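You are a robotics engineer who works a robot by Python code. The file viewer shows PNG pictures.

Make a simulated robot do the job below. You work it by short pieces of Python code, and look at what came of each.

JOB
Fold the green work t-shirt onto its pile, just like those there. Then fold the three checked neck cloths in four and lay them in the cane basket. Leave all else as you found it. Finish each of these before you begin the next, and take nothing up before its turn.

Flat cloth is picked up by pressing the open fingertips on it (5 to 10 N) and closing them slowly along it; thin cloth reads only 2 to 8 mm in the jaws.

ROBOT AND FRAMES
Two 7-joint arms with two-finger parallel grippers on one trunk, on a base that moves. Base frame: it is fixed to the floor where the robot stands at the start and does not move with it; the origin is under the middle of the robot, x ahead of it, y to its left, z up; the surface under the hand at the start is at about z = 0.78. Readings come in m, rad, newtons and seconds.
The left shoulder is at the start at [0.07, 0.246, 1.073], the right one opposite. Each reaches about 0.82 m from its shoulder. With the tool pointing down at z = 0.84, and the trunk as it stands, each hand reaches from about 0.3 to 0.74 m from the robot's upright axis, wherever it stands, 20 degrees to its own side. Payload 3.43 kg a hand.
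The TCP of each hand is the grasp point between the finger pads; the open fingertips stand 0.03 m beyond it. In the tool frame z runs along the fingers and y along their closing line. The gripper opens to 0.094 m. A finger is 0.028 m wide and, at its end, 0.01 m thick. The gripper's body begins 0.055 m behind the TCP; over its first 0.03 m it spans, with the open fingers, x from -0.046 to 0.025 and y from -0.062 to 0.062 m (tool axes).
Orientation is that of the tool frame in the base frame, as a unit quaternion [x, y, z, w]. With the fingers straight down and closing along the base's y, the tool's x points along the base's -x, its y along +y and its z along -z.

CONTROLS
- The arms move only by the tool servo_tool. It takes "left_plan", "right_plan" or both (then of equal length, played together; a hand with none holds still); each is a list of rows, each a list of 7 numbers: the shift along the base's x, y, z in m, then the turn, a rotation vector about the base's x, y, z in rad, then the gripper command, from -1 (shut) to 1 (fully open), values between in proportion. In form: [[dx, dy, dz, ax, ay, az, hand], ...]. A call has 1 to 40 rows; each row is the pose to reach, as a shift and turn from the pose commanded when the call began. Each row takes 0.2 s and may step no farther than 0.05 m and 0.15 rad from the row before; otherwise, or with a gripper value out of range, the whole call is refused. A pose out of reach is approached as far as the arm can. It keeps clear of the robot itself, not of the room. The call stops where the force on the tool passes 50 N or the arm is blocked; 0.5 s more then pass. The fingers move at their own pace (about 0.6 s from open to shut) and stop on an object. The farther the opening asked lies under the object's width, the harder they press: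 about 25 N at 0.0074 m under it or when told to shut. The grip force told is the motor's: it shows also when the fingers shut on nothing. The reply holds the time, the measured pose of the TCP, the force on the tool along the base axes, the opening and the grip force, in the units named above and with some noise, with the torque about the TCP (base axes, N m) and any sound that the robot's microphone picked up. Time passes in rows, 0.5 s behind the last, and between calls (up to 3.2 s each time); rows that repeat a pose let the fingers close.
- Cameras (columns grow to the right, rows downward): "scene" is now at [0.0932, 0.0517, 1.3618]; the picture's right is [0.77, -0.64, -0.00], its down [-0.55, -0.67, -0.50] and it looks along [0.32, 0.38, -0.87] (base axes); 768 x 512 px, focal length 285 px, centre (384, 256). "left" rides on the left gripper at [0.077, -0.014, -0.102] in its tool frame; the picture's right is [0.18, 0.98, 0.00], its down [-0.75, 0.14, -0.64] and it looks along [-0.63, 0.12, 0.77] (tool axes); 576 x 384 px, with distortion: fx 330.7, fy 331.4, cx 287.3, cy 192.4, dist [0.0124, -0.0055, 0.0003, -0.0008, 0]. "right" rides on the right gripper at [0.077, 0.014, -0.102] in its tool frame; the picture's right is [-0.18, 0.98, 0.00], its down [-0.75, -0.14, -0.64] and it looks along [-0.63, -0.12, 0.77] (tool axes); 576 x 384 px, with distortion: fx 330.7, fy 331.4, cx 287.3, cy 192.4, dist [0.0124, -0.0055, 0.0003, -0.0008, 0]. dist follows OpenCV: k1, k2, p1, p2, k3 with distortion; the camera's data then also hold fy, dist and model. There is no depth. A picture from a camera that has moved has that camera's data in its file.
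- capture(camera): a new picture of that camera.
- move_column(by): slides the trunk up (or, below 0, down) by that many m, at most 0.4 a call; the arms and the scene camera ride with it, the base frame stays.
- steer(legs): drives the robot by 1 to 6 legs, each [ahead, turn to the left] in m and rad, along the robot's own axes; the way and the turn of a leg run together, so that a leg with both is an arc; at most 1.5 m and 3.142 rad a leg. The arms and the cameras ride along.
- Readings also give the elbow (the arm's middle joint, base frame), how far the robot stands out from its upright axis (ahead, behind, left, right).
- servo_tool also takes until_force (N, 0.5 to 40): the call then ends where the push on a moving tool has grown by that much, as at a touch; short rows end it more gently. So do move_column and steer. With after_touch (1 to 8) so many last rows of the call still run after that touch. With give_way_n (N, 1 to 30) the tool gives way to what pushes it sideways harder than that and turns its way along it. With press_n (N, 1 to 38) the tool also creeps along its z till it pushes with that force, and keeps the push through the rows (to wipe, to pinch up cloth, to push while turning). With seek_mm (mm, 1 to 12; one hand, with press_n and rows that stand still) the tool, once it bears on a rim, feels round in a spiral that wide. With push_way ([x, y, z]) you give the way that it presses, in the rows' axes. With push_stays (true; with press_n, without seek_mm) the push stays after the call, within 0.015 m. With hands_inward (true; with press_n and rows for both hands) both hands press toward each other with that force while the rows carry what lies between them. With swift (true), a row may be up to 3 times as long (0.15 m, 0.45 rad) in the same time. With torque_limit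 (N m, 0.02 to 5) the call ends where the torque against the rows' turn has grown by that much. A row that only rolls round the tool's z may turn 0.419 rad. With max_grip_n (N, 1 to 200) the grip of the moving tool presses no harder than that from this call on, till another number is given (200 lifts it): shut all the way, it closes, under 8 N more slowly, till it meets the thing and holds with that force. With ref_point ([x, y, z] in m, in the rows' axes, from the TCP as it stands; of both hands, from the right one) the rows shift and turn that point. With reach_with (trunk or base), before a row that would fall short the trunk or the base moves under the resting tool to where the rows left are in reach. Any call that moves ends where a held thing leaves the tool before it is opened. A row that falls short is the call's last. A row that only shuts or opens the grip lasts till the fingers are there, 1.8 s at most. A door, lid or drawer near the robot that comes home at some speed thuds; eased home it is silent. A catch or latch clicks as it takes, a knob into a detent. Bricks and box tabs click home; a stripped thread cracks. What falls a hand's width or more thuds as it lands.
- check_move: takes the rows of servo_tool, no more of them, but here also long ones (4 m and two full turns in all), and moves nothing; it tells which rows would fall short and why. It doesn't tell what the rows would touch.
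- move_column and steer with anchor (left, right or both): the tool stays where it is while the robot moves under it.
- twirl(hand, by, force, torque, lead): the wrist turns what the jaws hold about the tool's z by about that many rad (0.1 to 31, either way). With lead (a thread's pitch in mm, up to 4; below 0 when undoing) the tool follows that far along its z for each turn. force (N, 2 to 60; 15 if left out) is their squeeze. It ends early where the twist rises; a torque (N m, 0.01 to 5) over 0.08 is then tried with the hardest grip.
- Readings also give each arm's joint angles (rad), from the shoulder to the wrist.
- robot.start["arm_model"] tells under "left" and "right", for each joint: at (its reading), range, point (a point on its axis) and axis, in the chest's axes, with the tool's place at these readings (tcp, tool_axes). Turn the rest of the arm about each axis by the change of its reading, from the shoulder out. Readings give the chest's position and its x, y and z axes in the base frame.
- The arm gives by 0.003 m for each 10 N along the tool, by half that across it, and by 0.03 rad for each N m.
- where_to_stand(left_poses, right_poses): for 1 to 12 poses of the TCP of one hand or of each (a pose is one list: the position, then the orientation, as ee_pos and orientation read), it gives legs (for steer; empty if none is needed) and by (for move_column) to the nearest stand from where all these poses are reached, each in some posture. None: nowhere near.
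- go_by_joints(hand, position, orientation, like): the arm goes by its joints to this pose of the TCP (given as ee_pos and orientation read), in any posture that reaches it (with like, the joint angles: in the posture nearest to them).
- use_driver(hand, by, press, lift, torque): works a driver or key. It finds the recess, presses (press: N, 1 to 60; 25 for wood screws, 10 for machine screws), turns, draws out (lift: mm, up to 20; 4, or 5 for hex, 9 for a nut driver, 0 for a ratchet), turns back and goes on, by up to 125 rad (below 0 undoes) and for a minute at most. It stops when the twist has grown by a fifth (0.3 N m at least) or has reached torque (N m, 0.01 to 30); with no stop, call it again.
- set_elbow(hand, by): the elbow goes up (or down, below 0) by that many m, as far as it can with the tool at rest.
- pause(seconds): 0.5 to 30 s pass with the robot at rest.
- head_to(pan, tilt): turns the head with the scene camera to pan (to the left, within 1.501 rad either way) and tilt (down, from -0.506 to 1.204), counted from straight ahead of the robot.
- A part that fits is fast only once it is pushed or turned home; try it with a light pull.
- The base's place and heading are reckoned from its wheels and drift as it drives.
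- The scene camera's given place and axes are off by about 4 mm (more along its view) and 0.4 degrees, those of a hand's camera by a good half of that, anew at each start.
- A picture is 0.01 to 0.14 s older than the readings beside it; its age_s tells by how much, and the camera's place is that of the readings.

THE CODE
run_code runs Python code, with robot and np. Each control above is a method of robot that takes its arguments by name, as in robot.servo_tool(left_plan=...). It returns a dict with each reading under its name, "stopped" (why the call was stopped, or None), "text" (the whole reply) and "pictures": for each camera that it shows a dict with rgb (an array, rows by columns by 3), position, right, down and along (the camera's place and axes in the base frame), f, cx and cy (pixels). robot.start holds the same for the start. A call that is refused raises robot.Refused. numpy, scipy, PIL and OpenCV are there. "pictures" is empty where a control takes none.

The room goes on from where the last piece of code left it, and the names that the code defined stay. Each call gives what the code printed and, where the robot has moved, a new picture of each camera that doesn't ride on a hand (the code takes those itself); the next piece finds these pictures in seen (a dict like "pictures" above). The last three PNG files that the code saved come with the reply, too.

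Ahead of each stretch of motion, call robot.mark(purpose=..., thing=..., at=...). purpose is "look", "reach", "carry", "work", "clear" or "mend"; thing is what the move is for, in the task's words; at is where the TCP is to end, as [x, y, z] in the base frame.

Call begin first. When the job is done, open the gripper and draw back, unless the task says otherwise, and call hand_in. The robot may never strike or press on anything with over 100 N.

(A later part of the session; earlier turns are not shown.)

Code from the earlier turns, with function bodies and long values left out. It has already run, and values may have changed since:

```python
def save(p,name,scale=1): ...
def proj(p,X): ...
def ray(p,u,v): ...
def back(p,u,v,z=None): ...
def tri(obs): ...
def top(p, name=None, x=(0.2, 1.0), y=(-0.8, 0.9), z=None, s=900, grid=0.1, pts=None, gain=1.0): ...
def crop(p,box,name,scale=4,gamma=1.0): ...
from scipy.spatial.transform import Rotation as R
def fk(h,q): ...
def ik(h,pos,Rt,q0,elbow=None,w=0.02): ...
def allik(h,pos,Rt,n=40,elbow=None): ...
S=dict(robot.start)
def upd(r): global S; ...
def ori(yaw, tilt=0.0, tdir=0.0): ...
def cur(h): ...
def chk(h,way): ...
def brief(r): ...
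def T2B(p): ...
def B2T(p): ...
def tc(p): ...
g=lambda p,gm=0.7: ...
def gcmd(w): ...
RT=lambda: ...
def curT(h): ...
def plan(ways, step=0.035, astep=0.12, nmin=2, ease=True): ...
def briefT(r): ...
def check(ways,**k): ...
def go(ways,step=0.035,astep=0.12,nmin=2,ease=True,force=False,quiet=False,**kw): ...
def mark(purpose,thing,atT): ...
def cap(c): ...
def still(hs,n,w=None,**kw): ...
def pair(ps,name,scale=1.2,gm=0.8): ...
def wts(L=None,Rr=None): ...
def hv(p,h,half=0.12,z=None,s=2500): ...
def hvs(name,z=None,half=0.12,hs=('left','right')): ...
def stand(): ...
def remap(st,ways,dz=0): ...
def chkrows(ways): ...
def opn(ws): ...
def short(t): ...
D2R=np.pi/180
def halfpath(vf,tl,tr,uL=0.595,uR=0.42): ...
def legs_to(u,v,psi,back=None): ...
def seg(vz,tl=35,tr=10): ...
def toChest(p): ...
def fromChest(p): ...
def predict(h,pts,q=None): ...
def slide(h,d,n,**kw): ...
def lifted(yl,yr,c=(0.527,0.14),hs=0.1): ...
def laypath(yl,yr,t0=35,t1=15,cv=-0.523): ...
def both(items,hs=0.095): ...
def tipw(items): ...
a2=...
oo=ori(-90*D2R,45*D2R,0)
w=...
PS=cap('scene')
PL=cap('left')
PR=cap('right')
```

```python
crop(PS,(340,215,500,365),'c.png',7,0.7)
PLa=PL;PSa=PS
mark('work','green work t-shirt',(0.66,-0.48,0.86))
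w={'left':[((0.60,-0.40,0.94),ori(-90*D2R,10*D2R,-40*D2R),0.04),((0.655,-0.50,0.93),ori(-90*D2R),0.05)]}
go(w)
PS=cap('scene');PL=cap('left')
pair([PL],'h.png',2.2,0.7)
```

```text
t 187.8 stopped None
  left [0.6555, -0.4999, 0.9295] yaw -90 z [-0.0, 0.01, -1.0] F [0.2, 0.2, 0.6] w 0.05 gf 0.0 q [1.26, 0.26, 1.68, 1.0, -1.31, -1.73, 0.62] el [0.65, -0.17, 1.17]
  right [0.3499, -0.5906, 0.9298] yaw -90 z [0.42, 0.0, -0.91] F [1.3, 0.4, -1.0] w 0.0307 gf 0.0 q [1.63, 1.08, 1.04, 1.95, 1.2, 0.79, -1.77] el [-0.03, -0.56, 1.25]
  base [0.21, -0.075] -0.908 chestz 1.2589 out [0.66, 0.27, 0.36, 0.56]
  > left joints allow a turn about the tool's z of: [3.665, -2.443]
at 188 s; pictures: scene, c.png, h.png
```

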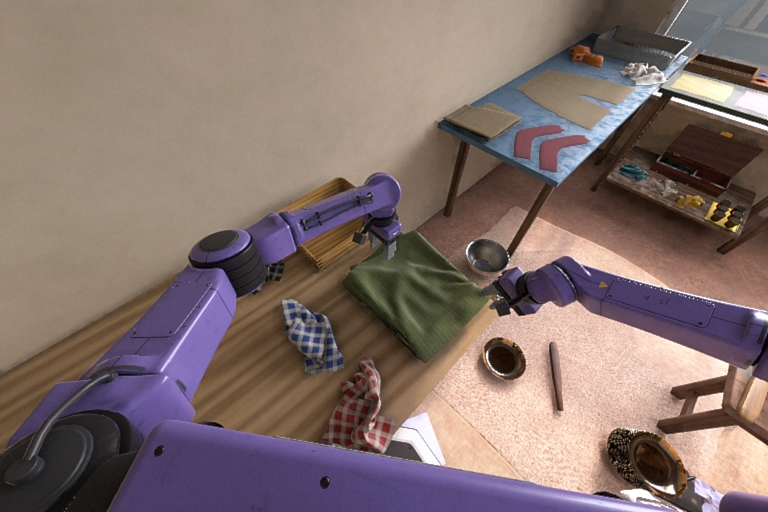

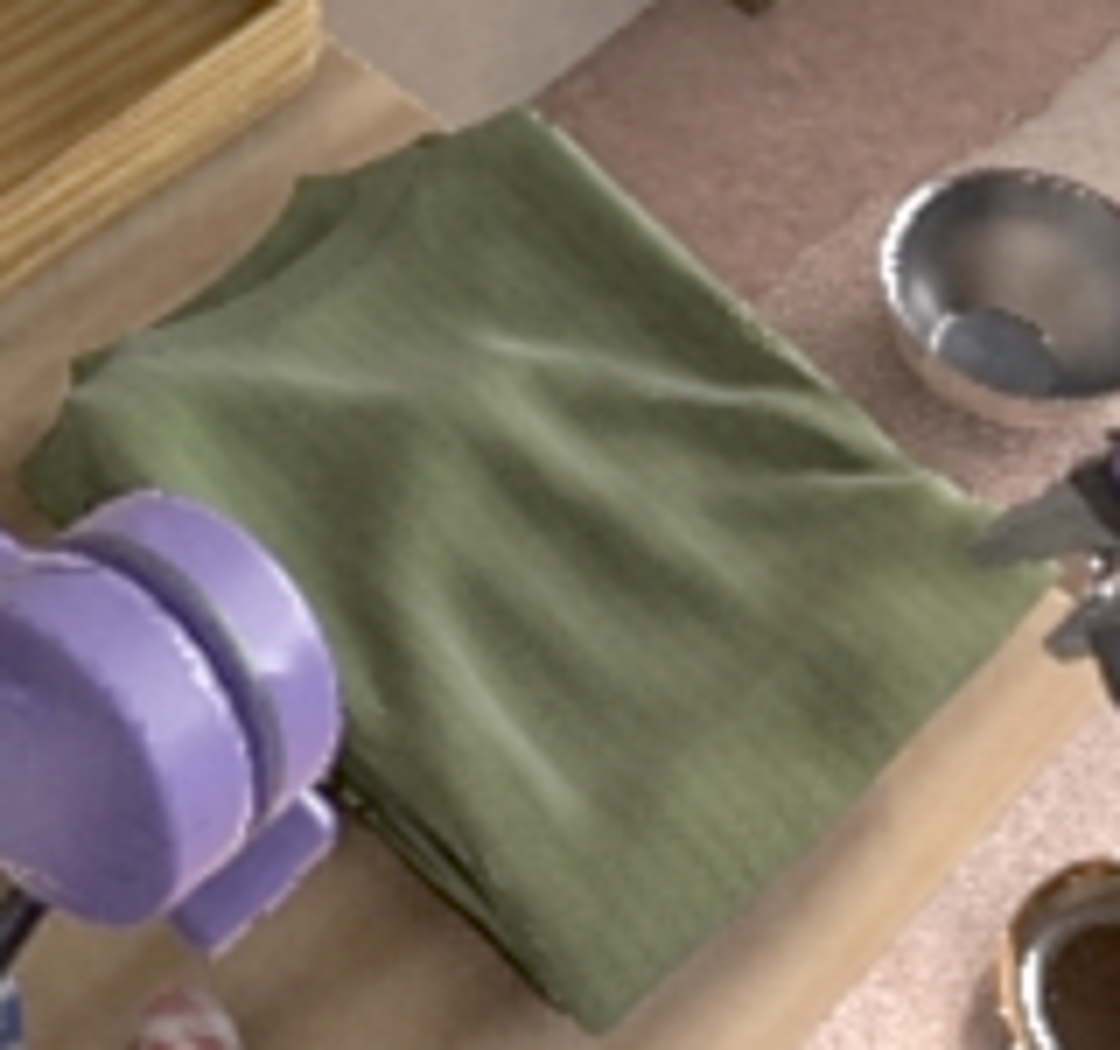

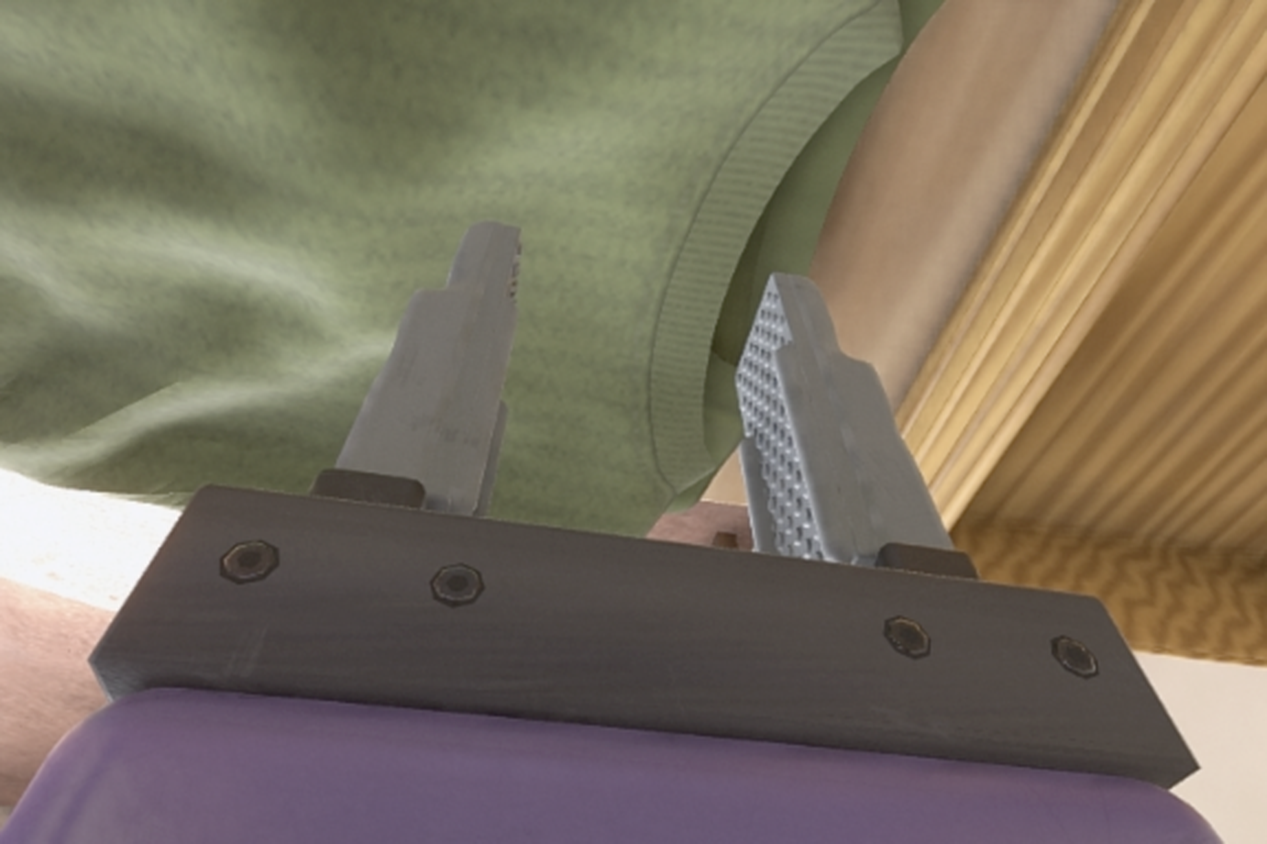

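```python
top(g(PL,0.7),'a.png',x=(0.55,0.8),y=(-0.66,-0.38),z=0.828,s=3500,grid=0.02)
print(tri([(PL,902/2.2,55/2.2),(PSa,340+135/7,215+335/7)]))
def predict(h,pts,q=None,verbose=True):
    q=np.array(S[h+'_joint angles']) if q is None else q
    for it in pts:
        p,o=it[0],it[1]
        q,e,ea,P=ik(h,toChest(p),(R.from_rotvec([0,0,-stand()[2]])*o).as_matrix(),q)
        if verbose:print(np.round(p,2),q.round(2),round(e,3),'el',fromChest(P[3]).round(2))
    return q
oP=ori(-90*D2R)
up=[((0.665,-0.53,0.85),oP),((0.62,-0.52,0.98),ori(-90*D2R,10*D2R,0)),((0.55,-0.5,1.15),ori(-90*D2R,25*D2R,0)),((0.52,-0.47,1.35),ori(-110*D2R,50*D2R,-20*D2R)),((0.55,-0.45,1.56),ori(-140*D2R,75*D2R,-50*D2R))]
print(short(chkrows({'left':up})))
predict('left',up);
```

```text
(array([ 0.72964455, -0.46264909,  0.79113526]), [0.001962162752845081, 0.001962162752845245])
every row is in reach
[ 0.66 -0.53  0.85] [ 1.22 -0.17  1.46  0.19 -1.19 -1.43  0.13] 0.003 el [ 0.55 -0.23  1.16]
[ 0.62 -0.52  0.98] [ 1.55  0.15  1.32  1.08 -1.14 -1.65  0.78] 0.0 el [ 0.64 -0.2   1.24]
[ 0.55 -0.5   1.15] [ 1.98  0.07  1.25  1.34 -0.83 -1.98  1.18] 0.0 el [ 0.61 -0.2   1.37]
[ 0.52 -0.47  1.35] [ 2.37  0.09  1.37  1.51 -0.81 -2.24  1.03] 0.0 el [ 0.57 -0.14  1.46]
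[ 0.55 -0.45  1.56] [ 2.43  0.39  1.68  1.58 -1.41 -1.87  0.21] 0.0 el [ 0.62 -0.07  1.47]
at 188 s; pictures: scene, a.png
```

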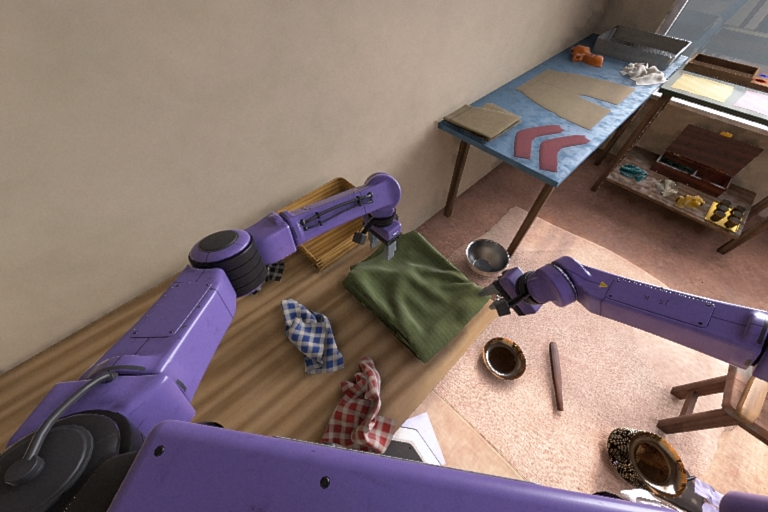

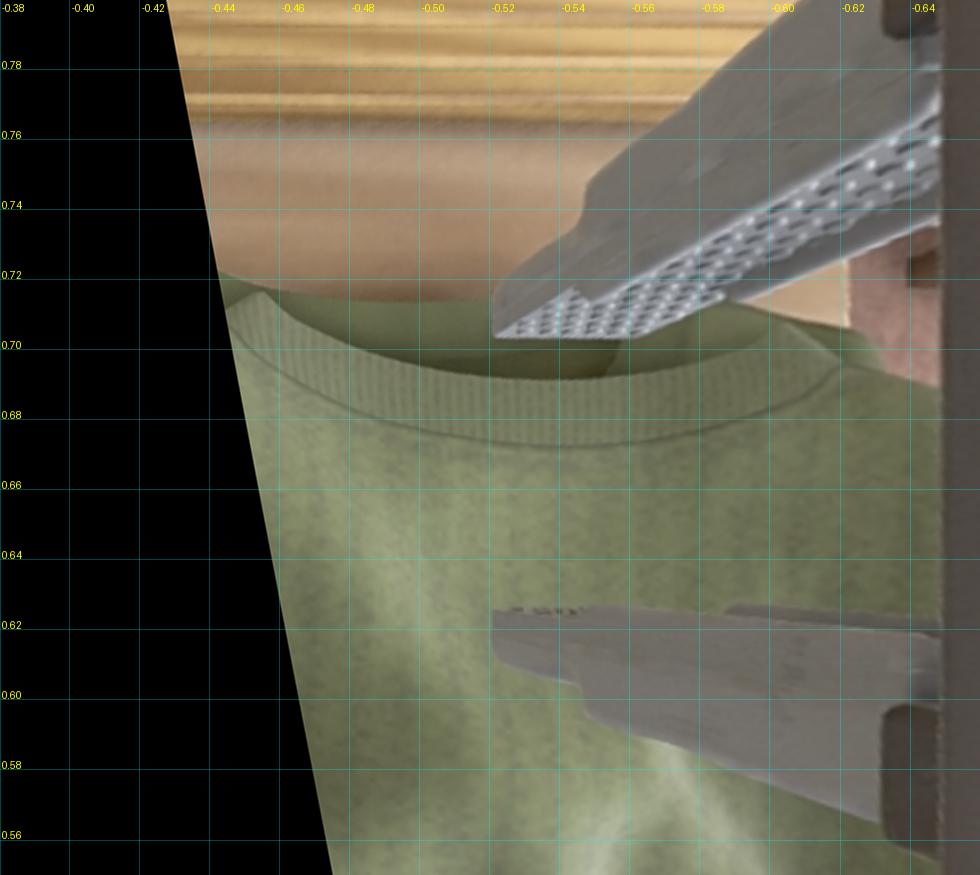

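```python
oP=ori(-90*D2R,15*D2R,-90*D2R)
mark('mend','green work t-shirt',(0.661,-0.524,0.85))
go({'left':[((0.661,-0.524,0.875),oP,0.04)]},quiet=True)
slide('left',(0,0,-0.035),7,until_force=3)
PL=cap('left');pair([PL],'h.png',1.6,0.7)
```

```text
t 191.2 stopped stopped in row 7 (left hand): the force on the tool changed by as much as was asked; the commanded pose now lies on the row's line, as far along as the tool got
  left [0.6609, -0.5239, 0.8544] yaw -90 z [-0.0, -0.26, -0.96] F [-1.3, -1.1, 1.5] w 0.04 gf 0.1 q [1.12, 0.28, 1.67, 0.98, -1.6, -1.22, 0.4] el [0.65, -0.15, 1.13]
  right [0.3499, -0.5905, 0.9297] yaw -90 z [0.42, 0.0, -0.91] F [1.0, 0.5, 0.0] w 0.0307 gf 0.1 q [1.63, 1.08, 1.04, 1.96, 1.2, 0.79, -1.77] el [-0.03, -0.56, 1.25]
  base [0.21, -0.075] -0.908 chestz 1.2583 out [0.66, 0.27, 0.37, 0.56]
  > left joints allow a turn about the tool's z of: [3.316, -2.618]
  > stopped in row 7 (left hand): the force on the tool changed by as much as was asked; the commanded pose now lies on the row's line, as far along as the tool got
at 191 s; pictures: scene, h.png
```

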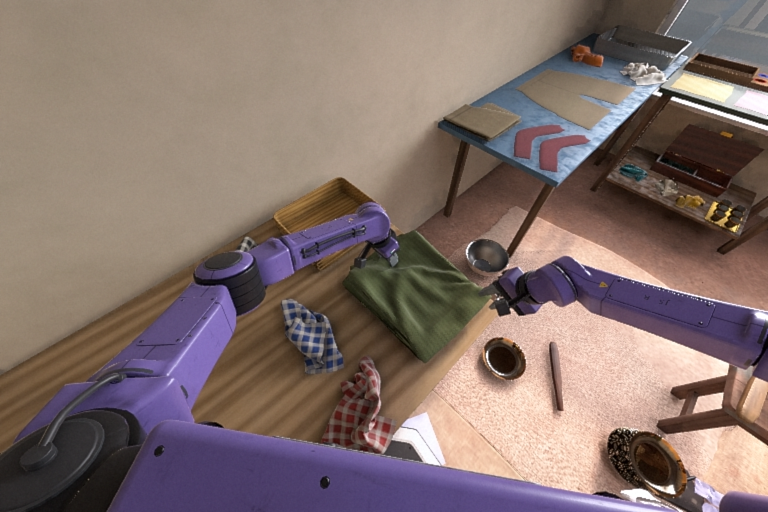

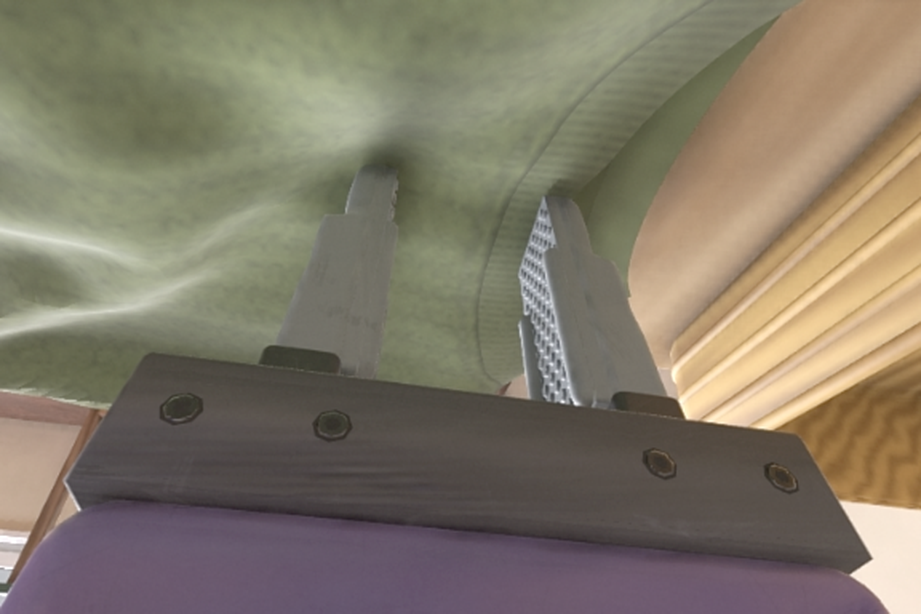

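```python
still(['left'],3,w=0.0,max_grip_n=12)
PLo=cap('left')
if S['left_grip_width']>0.002:
    go({'left':[((0.655,-0.524,0.885),),((0.63,-0.52,0.96),ori(-90*D2R,12*D2R,-50*D2R))]},step=0.025)
PL=cap('left');PR=cap('right');PS=cap('scene');pair([PLo,PL],'h.png',1.3,0.7);crop(PS,(320,195,500,365),'c.png',6,0.7)
```

```text
t 194.5 stopped None
  left [0.6605, -0.524, 0.8549] yaw -90 z [-0.0, -0.26, -0.96] F [-2.3, -0.1, 2.6] w 0.0037 gf 23.9 q [1.12, 0.28, 1.67, 0.97, -1.6, -1.22, 0.4] el [0.65, -0.15, 1.13]
  right [0.3495, -0.5904, 0.93] yaw -90 z [0.43, -0.0, -0.9] F [0.9, 0.6, -0.3] w 0.0307 gf 0.0 q [1.63, 1.08, 1.04, 1.96, 1.2, 0.79, -1.77] el [-0.03, -0.56, 1.25]
  base [0.21, -0.075] -0.908 chestz 1.2584 out [0.66, 0.27, 0.37, 0.56]
  > left joints allow a turn about the tool's z of: [3.316, -2.618]
t 196.4 stopped None
  left [0.6308, -0.5197, 0.9593] yaw -91 z [0.13, -0.16, -0.98] F [-0.9, -0.7, -1.2] w 0.0041 gf 13.7 q [1.31, 0.31, 1.63, 1.24, -1.49, -1.61, 0.77] el [0.67, -0.16, 1.18]
  right [0.3499, -0.5907, 0.9298] yaw -90 z [0.42, 0.0, -0.91] F [0.8, 0.6, -0.5] w 0.0307 gf 0.1 q [1.63, 1.08, 1.04, 1.95, 1.2, 0.79, -1.77] el [-0.03, -0.56, 1.25]
  base [0.21, -0.075] -0.908 chestz 1.2588 out [0.64, 0.27, 0.38, 0.56]
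  > left joints allow a turn about the tool's z of: [3.665, -2.269]
at 196 s; pictures: scene, h.png, c.png
```

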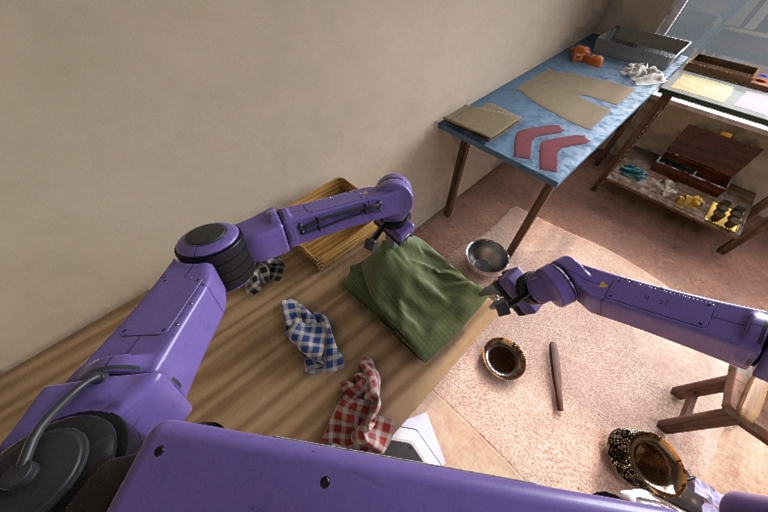

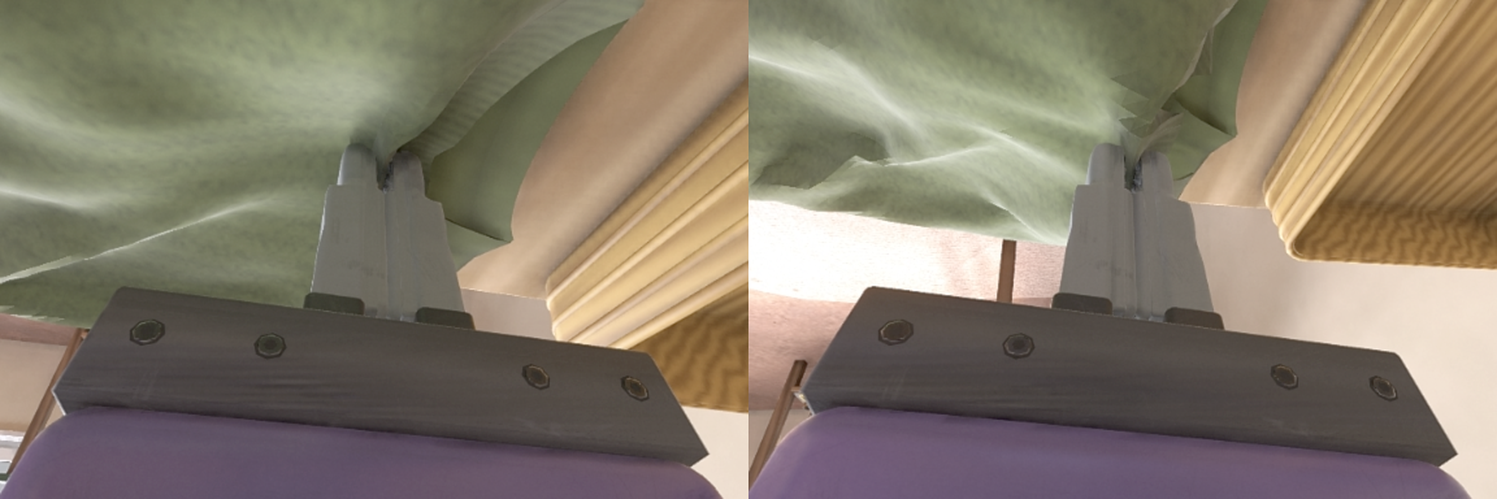

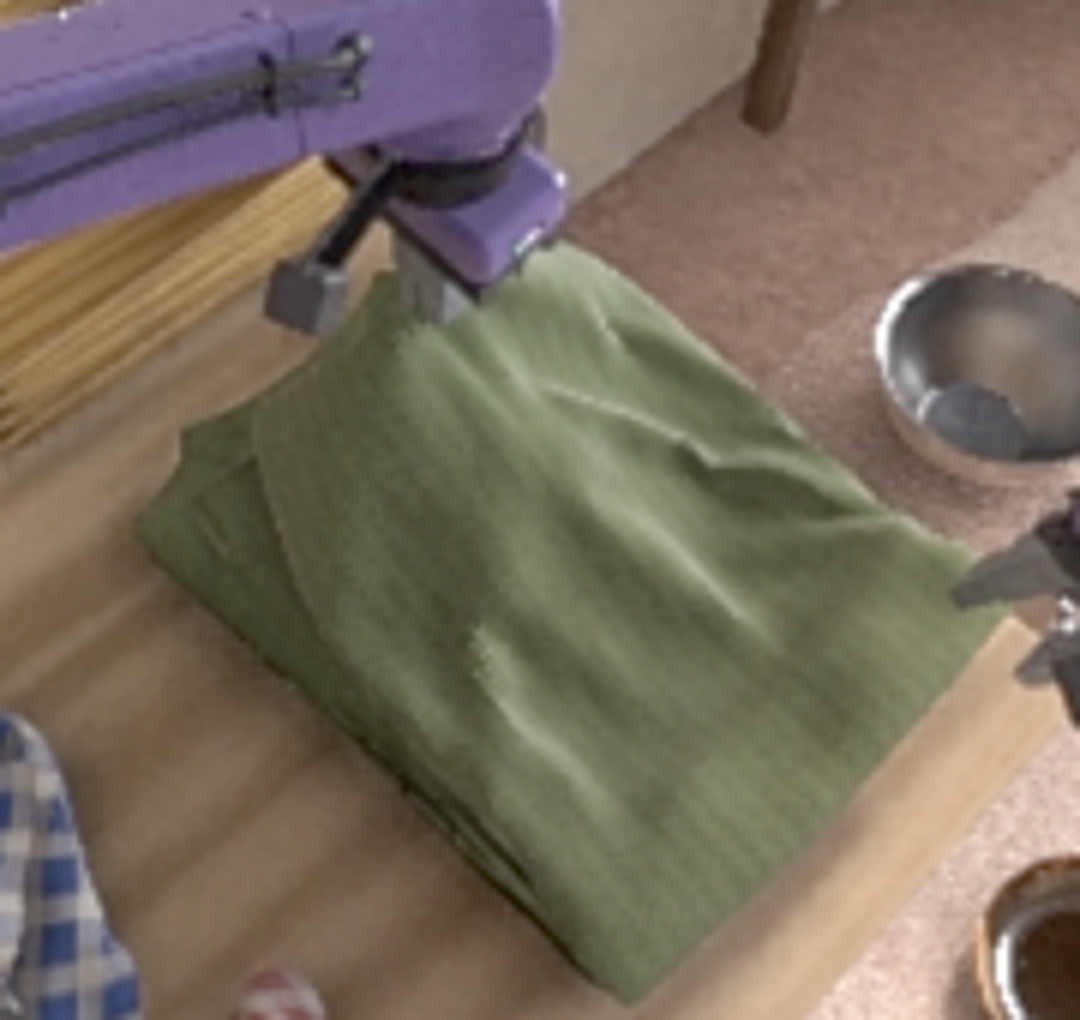

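```python
up=[((0.56,-0.51,1.13),ori(-90*D2R,25*D2R,-10*D2R)),((0.54,-0.50,1.33),ori(-95*D2R,45*D2R,-10*D2R)),((0.57,-0.49,1.52),ori(-115*D2R,65*D2R,-25*D2R)),((0.58,-0.44,1.585),ori(-150*D2R,75*D2R,-60*D2R))]
print(short(check({'left':up})))
mark('mend','green work t-shirt',(0.58,-0.44,1.585))
go({'left':up},step=0.03)
PL=cap('left');PR=cap('right');PS=cap('scene');pair([PL,PR],'h.png',1.2,0.7)
```

```text
24 rows: every row is in reach
t 204.1 stopped None
  left [0.5802, -0.4405, 1.5851] yaw -150 z [0.49, -0.84, -0.25] F [-3.6, -4.8, -2.4] w 0.0041 gf 12.3 q [2.19, 0.46, 2.01, 1.58, -1.51, -1.86, -0.05] el [0.66, -0.08, 1.42]
  right [0.35, -0.5905, 0.9299] yaw -90 z [0.42, 0.0, -0.91] F [0.7, 0.6, -0.6] w 0.0307 gf 0.0 q [1.63, 1.08, 1.04, 1.96, 1.2, 0.79, -1.77] el [-0.03, -0.56, 1.25]
  base [0.21, -0.075] -0.908 chestz 1.258 out [0.54, 0.27, 0.43, 0.56]
  > left joints allow a turn about the tool's z of: [2.793, -2.967]
at 204 s; pictures: scene, h.png
```

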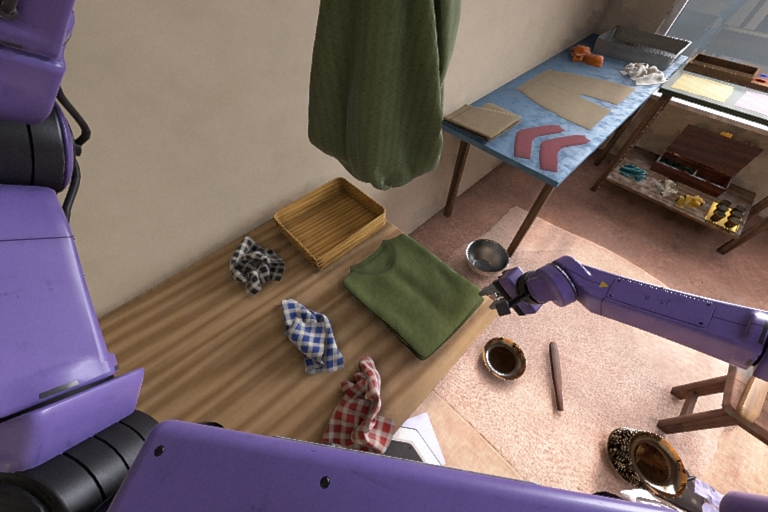

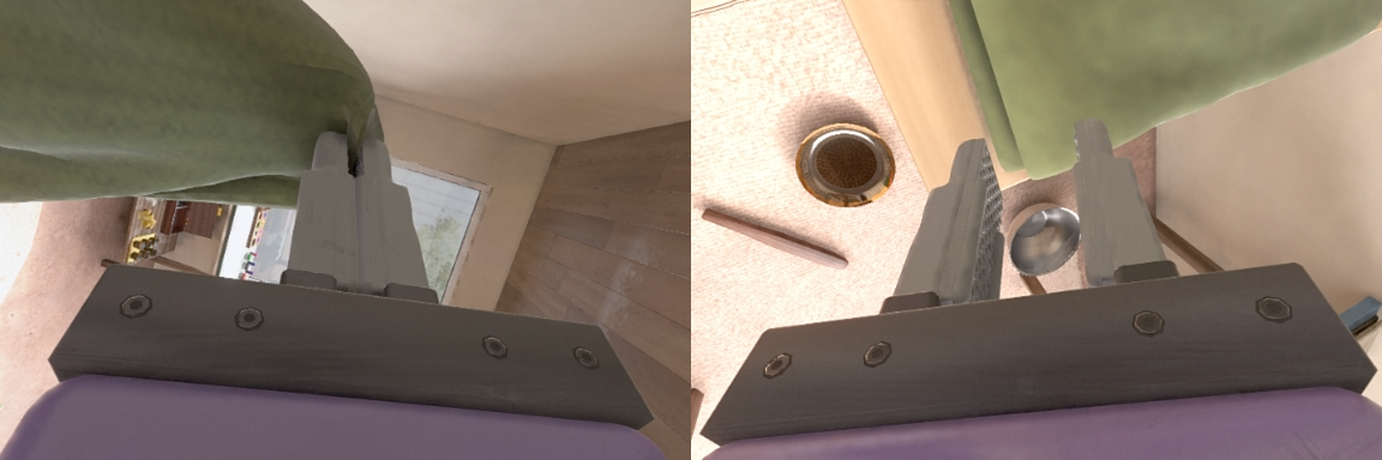

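```python
PS=cap('scene');PL=cap('left')
d=ray(PS,385,188);o=np.array(PS['position']);print(o,d)
for z in(1.25,1.2,1.1,1.0,0.9):print(z,back(PS,385,188,z).round(3))
crop(PS,(280,0,490,210),'c.png',5,0.55);pair([PL],'h.png',2.2,0.55)
```

```text
[ 0.29739835 -0.16868171  1.5481    ] [ 0.54853533 -0.51982853 -0.65489487]
1.25 [ 0.547 -0.405  1.25 ]
1.2 [ 0.589 -0.445  1.2  ]
1.1 [ 0.673 -0.524  1.1  ]
1.0 [ 0.756 -0.604  1.   ]
0.9 [ 0.84  -0.683  0.9  ]
at 206 s; pictures: c.png, h.png
```

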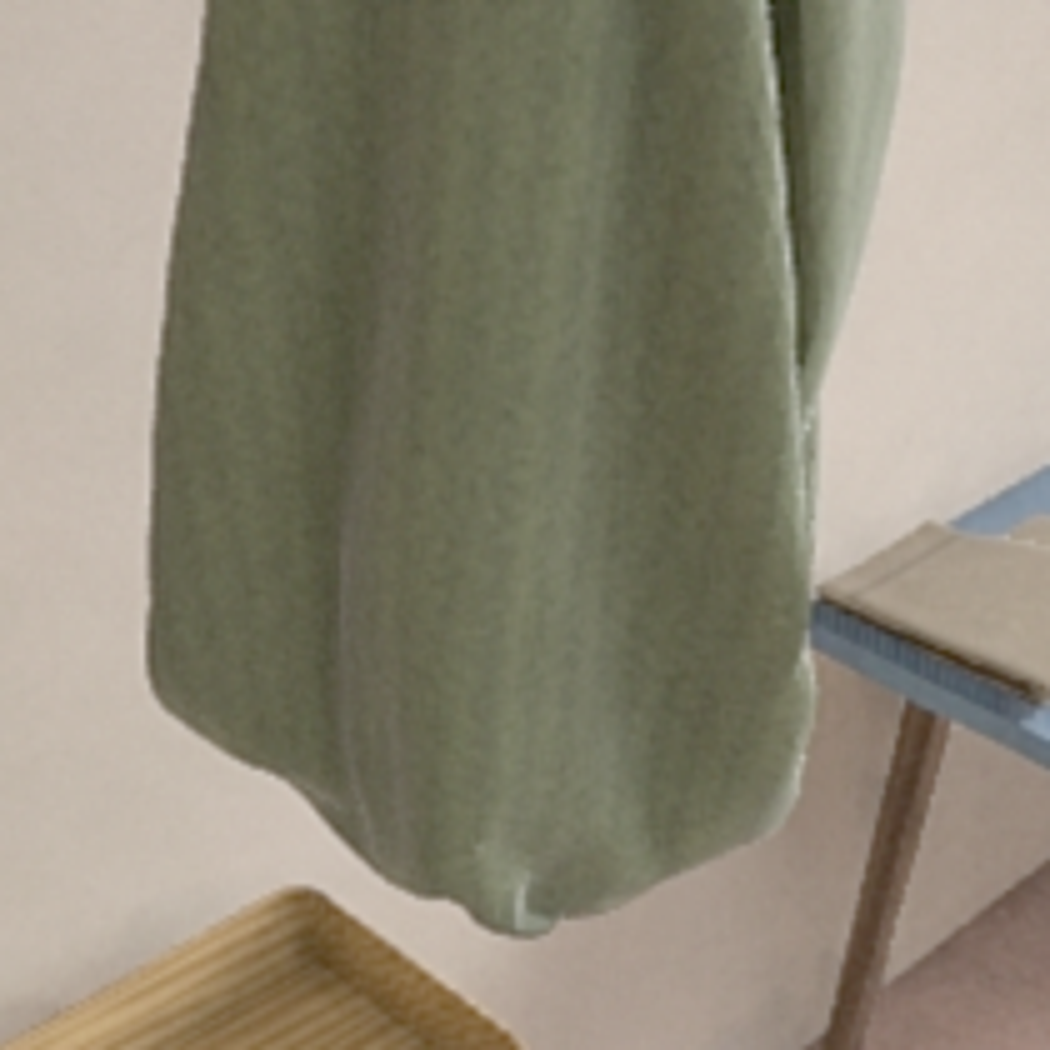

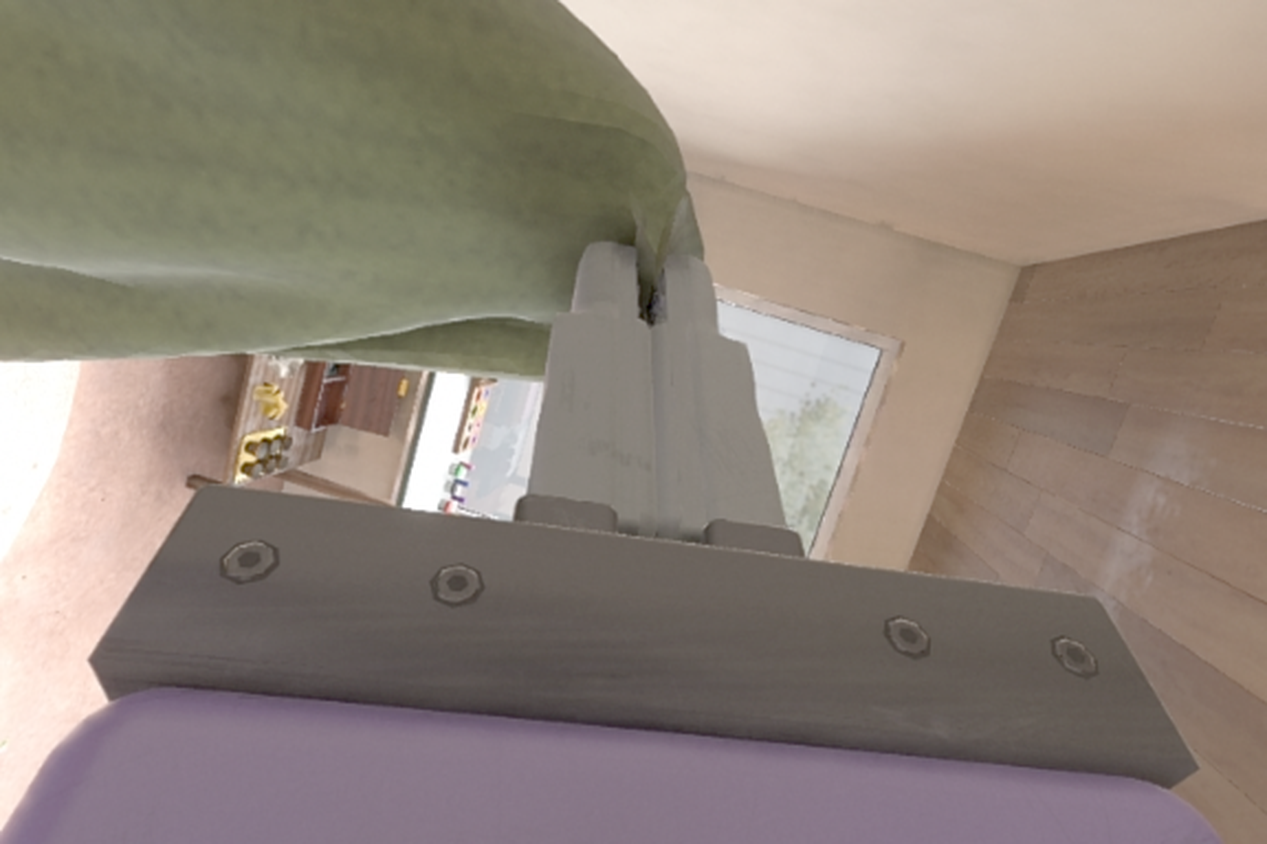

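```python
mark('mend','green work t-shirt',(0.59,0.16,1.585))
briefT(robot.steer(legs=[[-0.212,0],[0,0.905]]))
PS=cap('scene');crop(PS,(230,0,540,260),'c.png',4,0.6)
def lay1(ye,te):
    return [((0.585,0.2,1.45),ori(-135*D2R,60*D2R,-45*D2R)),((0.585,0.24,1.28),ori(-170*D2R,45*D2R,-80*D2R)),((0.585,0.25,1.16),ori(-178*D2R,35*D2R,-88*D2R)),((0.585,0.36,1.10),ori(-176*D2R,20*D2R,-86*D2R)),((0.585,0.47,0.99),ori((ye-176)/2*D2R,5*D2R,-86*D2R)),((0.585,0.555,0.85),ori(ye*D2R,te*D2R,90*D2R))]
for ye,te in[(-175,12),(-165,12)]:
    print(short(check({'left':lay1(ye,te)})))
predict('left',lay1(-170,12));
```

```text
t 210.2 stopped None
  left [0.5992, 0.1425, 1.585] yaw -98 z [0.96, -0.14, -0.25] F [1.0, -5.6, -2.0] w 0.0041 gf 12.0 q [2.2, 0.46, 2.0, 1.58, -1.51, -1.86, -0.05] el [0.37, 0.43, 1.42]
  right [0.5726, -0.1307, 0.93] yaw -39 z [0.27, 0.33, -0.91] F [0.1, 1.5, -0.6] w 0.0307 gf 0.0 q [1.63, 1.08, 1.04, 1.96, 1.2, 0.79, -1.77] el [0.31, -0.41, 1.25]
  base [0.088, 0.082] -0.006 chestz 1.258 out [0.54, 0.27, 0.43, 0.56]
30 rows: every row is in reach
30 rows: every row is in reach
[0.58 0.2  1.45] [ 1.69  0.83  2.34  1.85 -1.06 -1.63 -0.76] 0.0 el [0.37 0.53 1.3 ]
[0.58 0.24 1.28] [ 1.27  0.92  2.42  1.8  -0.64 -1.83 -1.48] 0.0 el [0.35 0.55 1.22]
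[0.58 0.25 1.16] [ 1.08  0.94  2.34  1.84 -0.76 -1.85 -1.69] 0.0 el [0.34 0.55 1.19]
[0.58 0.36 1.1 ] [ 1.01  1.12  2.31  1.81 -0.83 -1.98 -1.8 ] 0.0 el [0.29 0.58 1.2 ]
[0.58 0.47 0.99] [ 0.83  1.21  2.24  1.69 -1.15 -1.85 -2.04] 0.0 el [0.26 0.59 1.19]
[0.58 0.56 0.85] [ 0.7   1.09  2.11  1.41 -1.64 -1.58 -2.18] 0.0 el [0.27 0.57 1.15]
at 211 s; pictures: scene, c.png
```

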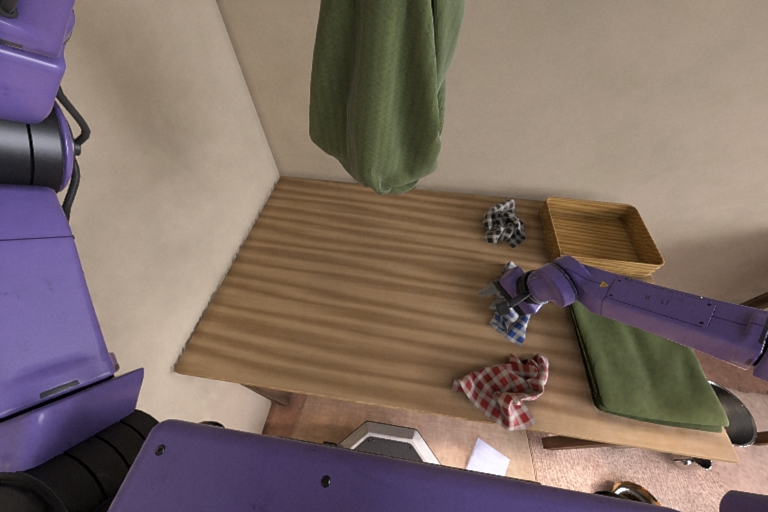

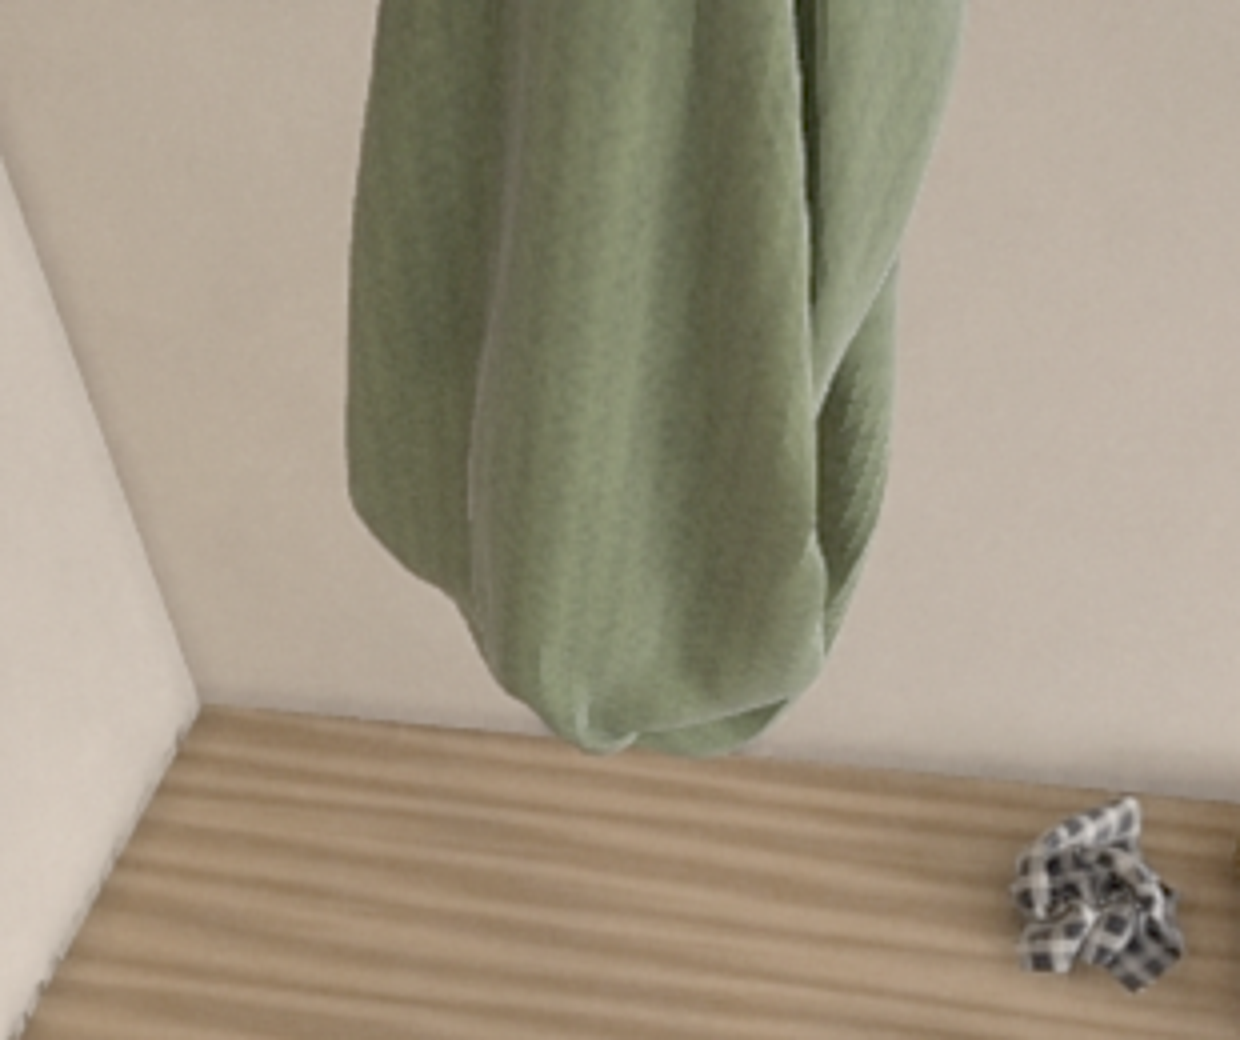

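```python
w={'left':[((0.59,0.2,1.46),ori(-135*D2R,60*D2R,-45*D2R)),((0.585,0.29,1.27),ori(-172*D2R,40*D2R,-82*D2R))]}
predict('left',w['left'])
mark('mend','green work t-shirt',(0.585,0.29,1.27))
go(w,step=0.03)
PS=cap('scene');PL=cap('left');PR=cap('right');crop(PS,(150,80,450,400),'c.png',3.5,0.6);pair([PL,PR],'h.png',1.2,0.7)
```

```text
[0.59 0.2  1.46] [ 1.71  0.8   2.34  1.81 -1.06 -1.66 -0.76] 0.0 el [0.37 0.52 1.31]
[0.58 0.29 1.27] [ 1.28  1.    2.4   1.75 -0.52 -1.98 -1.53] 0.0 el [0.33 0.56 1.23]
t 214.2 stopped None
  left [0.5842, 0.2901, 1.27] yaw -172 z [0.09, -0.64, -0.77] F [-1.0, -2.0, -0.6] w 0.0037 gf 11.8 q [1.5, 1.11, 2.1, 1.76, -0.48, -1.81, -1.67] el [0.31, 0.57, 1.26]
  right [0.5724, -0.131, 0.9301] yaw -39 z [0.27, 0.33, -0.91] F [0.1, 1.2, -1.4] w 0.0307 gf 0.1 q [1.63, 1.08, 1.04, 1.95, 1.2, 0.78, -1.77] el [0.31, -0.41, 1.25]
  base [0.088, 0.082] -0.008 chestz 1.2598 out [0.59, 0.27, 0.57, 0.56]
  > left joints allow a turn about the tool's z of: [1.571, -5.934]
at 214 s; pictures: scene, c.png, h.png
```

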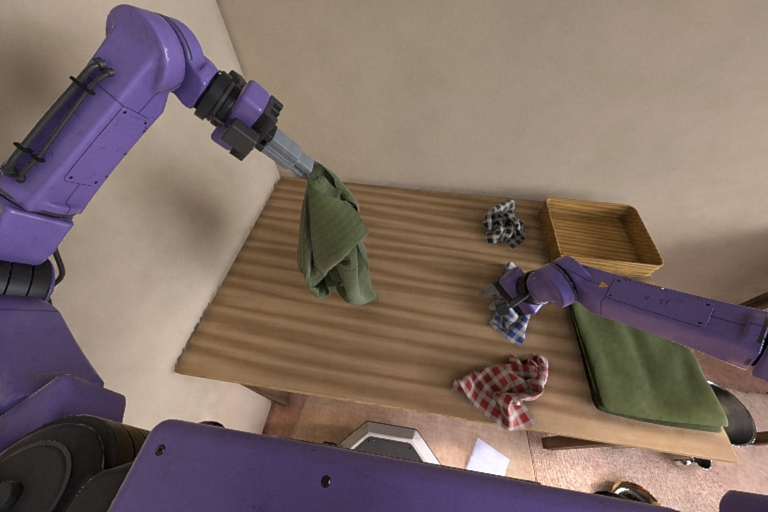

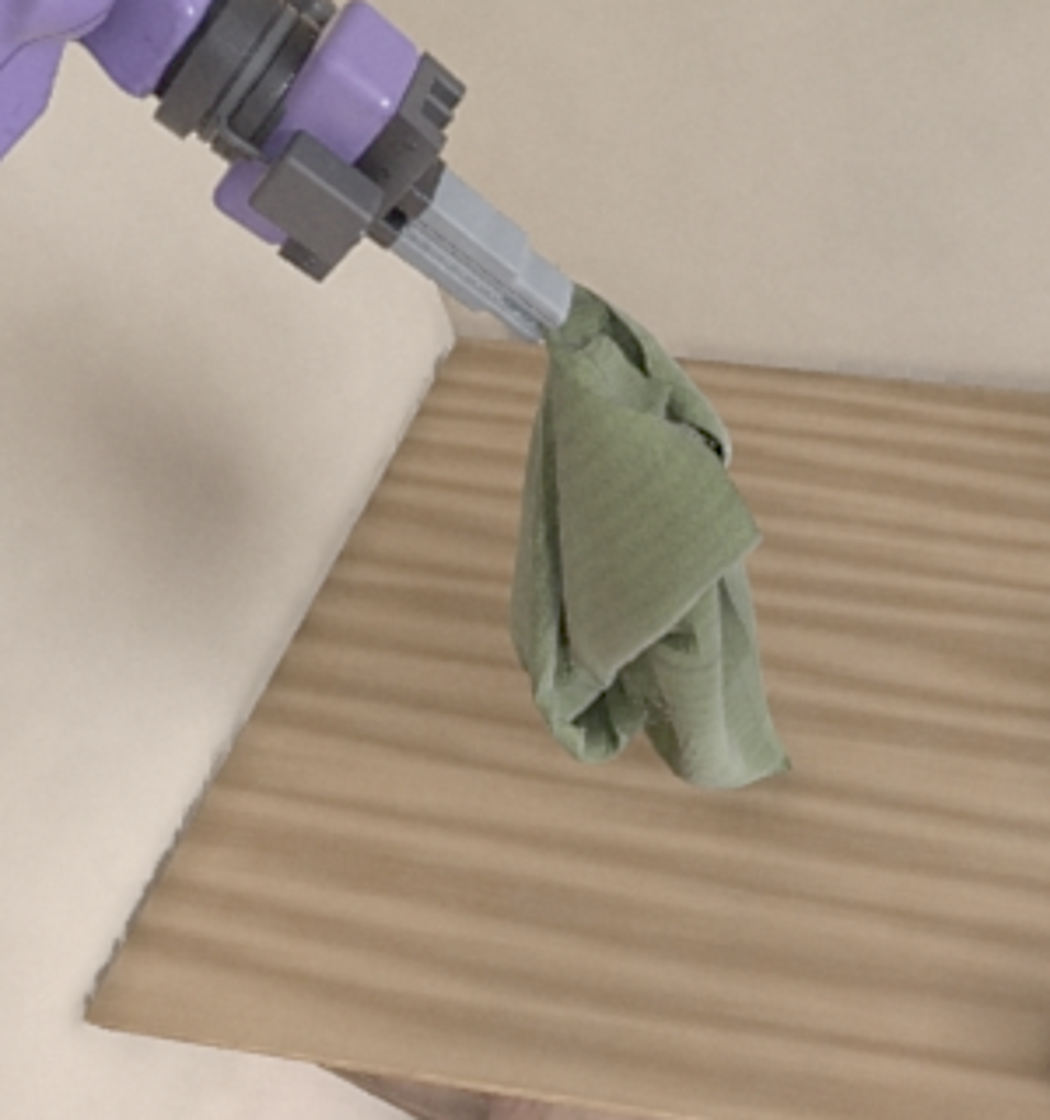

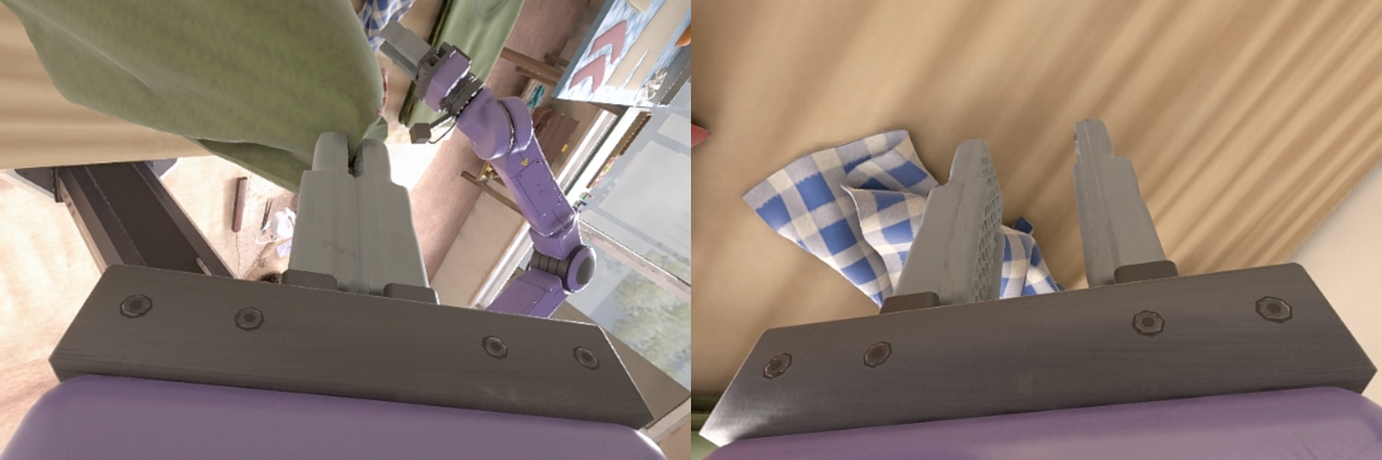

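```python
w={'left':[((0.585,0.25,1.18),ori(-175*D2R,35*D2R,-85*D2R)),((0.585,0.15,1.08),ori(-179*D2R,30*D2R,-89*D2R)),((0.585,0.06,0.96),ori(-179*D2R,20*D2R,-89*D2R)),((0.585,0.01,0.845),ori(-179*D2R,10*D2R,-89*D2R))],
   'right':[((0.53,-0.2,0.94),ori(-55*D2R,10*D2R,50*D2R),0.04),((0.49,-0.25,0.94),ori(-70*D2R)),((0.47,-0.27,0.94),ori(-80*D2R)),((0.47,-0.27,0.94),ori(-80*D2R))]}
predict('left',w['left'])
mark('mend','green work t-shirt',(0.585,0.01,0.845))
go(w,step=0.025)
opn({'left':0.035})
PLo=cap('left')
go({'left':[((0.585,0.005,0.88),),((0.59,0.03,0.93),ori(-179*D2R),0.04)]},step=0.025)
PS=cap('scene');PL=cap('left');top(g(PS,0.65),'t.png',x=(0.35,0.85),y=(-0.2,0.5),z=0.79,s=1800,grid=0.05);pair([PLo,PL],'h.png',1.3,0.7)
```

```text
[0.58 0.25 1.18] [ 1.37  1.05  2.03  1.85 -0.7  -1.67 -1.74] 0.0 el [0.33 0.56 1.24]
[0.58 0.15 1.08] [ 1.26  0.77  1.9   1.82 -1.04 -1.52 -1.7 ] 0.0 el [0.38 0.51 1.2 ]
[0.58 0.06 0.96] [ 1.18  0.42  1.71  1.57 -1.36 -1.45 -1.6 ] 0.0 el [0.42 0.42 1.16]
[0.58 0.01 0.84] [ 1.08  0.08  1.57  1.13 -1.52 -1.39 -1.64] 0.0 el [0.42 0.32 1.12]
t 220.0 stopped None
  left [0.5854, 0.0097, 0.8453] yaw -179 z [0.0, -0.18, -0.98] F [0.4, 0.4, 0.3] w 0.0037 gf 11.8 q [1.11, 0.08, 1.54, 1.13, -1.5, -1.37, -1.65] el [0.42, 0.32, 1.12]
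  right [0.4697, -0.2696, 0.9394] yaw -80 z [0.0, 0.0, -1.0] F [-0.4, 0.6, 0.2] w 0.0407 gf 0.0 q [1.86, 1.44, 0.86, 2.13, 0.97, 1.41, -1.44] el [0.22, -0.45, 1.25]
  base [0.088, 0.082] -0.008 chestz 1.2579 out [0.6, 0.27, 0.31, 0.6]
  > left joints allow a turn about the tool's z of: [1.222, -4.712]
  > right joints allow a turn about the tool's z of: [4.363, -1.571]
t 222.5 stopped None
  left [0.59, 0.0294, 0.9298] yaw -179 z [0.01, 0.0, -1.0] F [0.6, 0.1, -0.2] w 0.0407 gf 0.1 q [1.29, 0.1, 1.53, 1.25, -1.3, -1.71, -1.42] el [0.44, 0.32, 1.17]
  right [0.4696, -0.2695, 0.9392] yaw -80 z [0.0, 0.0, -1.0] F [0.1, 0.5, 0.0] w 0.0407 gf 0.1 q [1.87, 1.44, 0.86, 2.13, 0.97, 1.42, -1.44] el [0.22, -0.45, 1.25]
  base [0.088, 0.082] -0.008 chestz 1.2572 out [0.61, 0.27, 0.31, 0.6]
  > left joints allow a turn about the tool's z of: [1.571, -5.061]
at 223 s; pictures: scene, t.png, h.png
```

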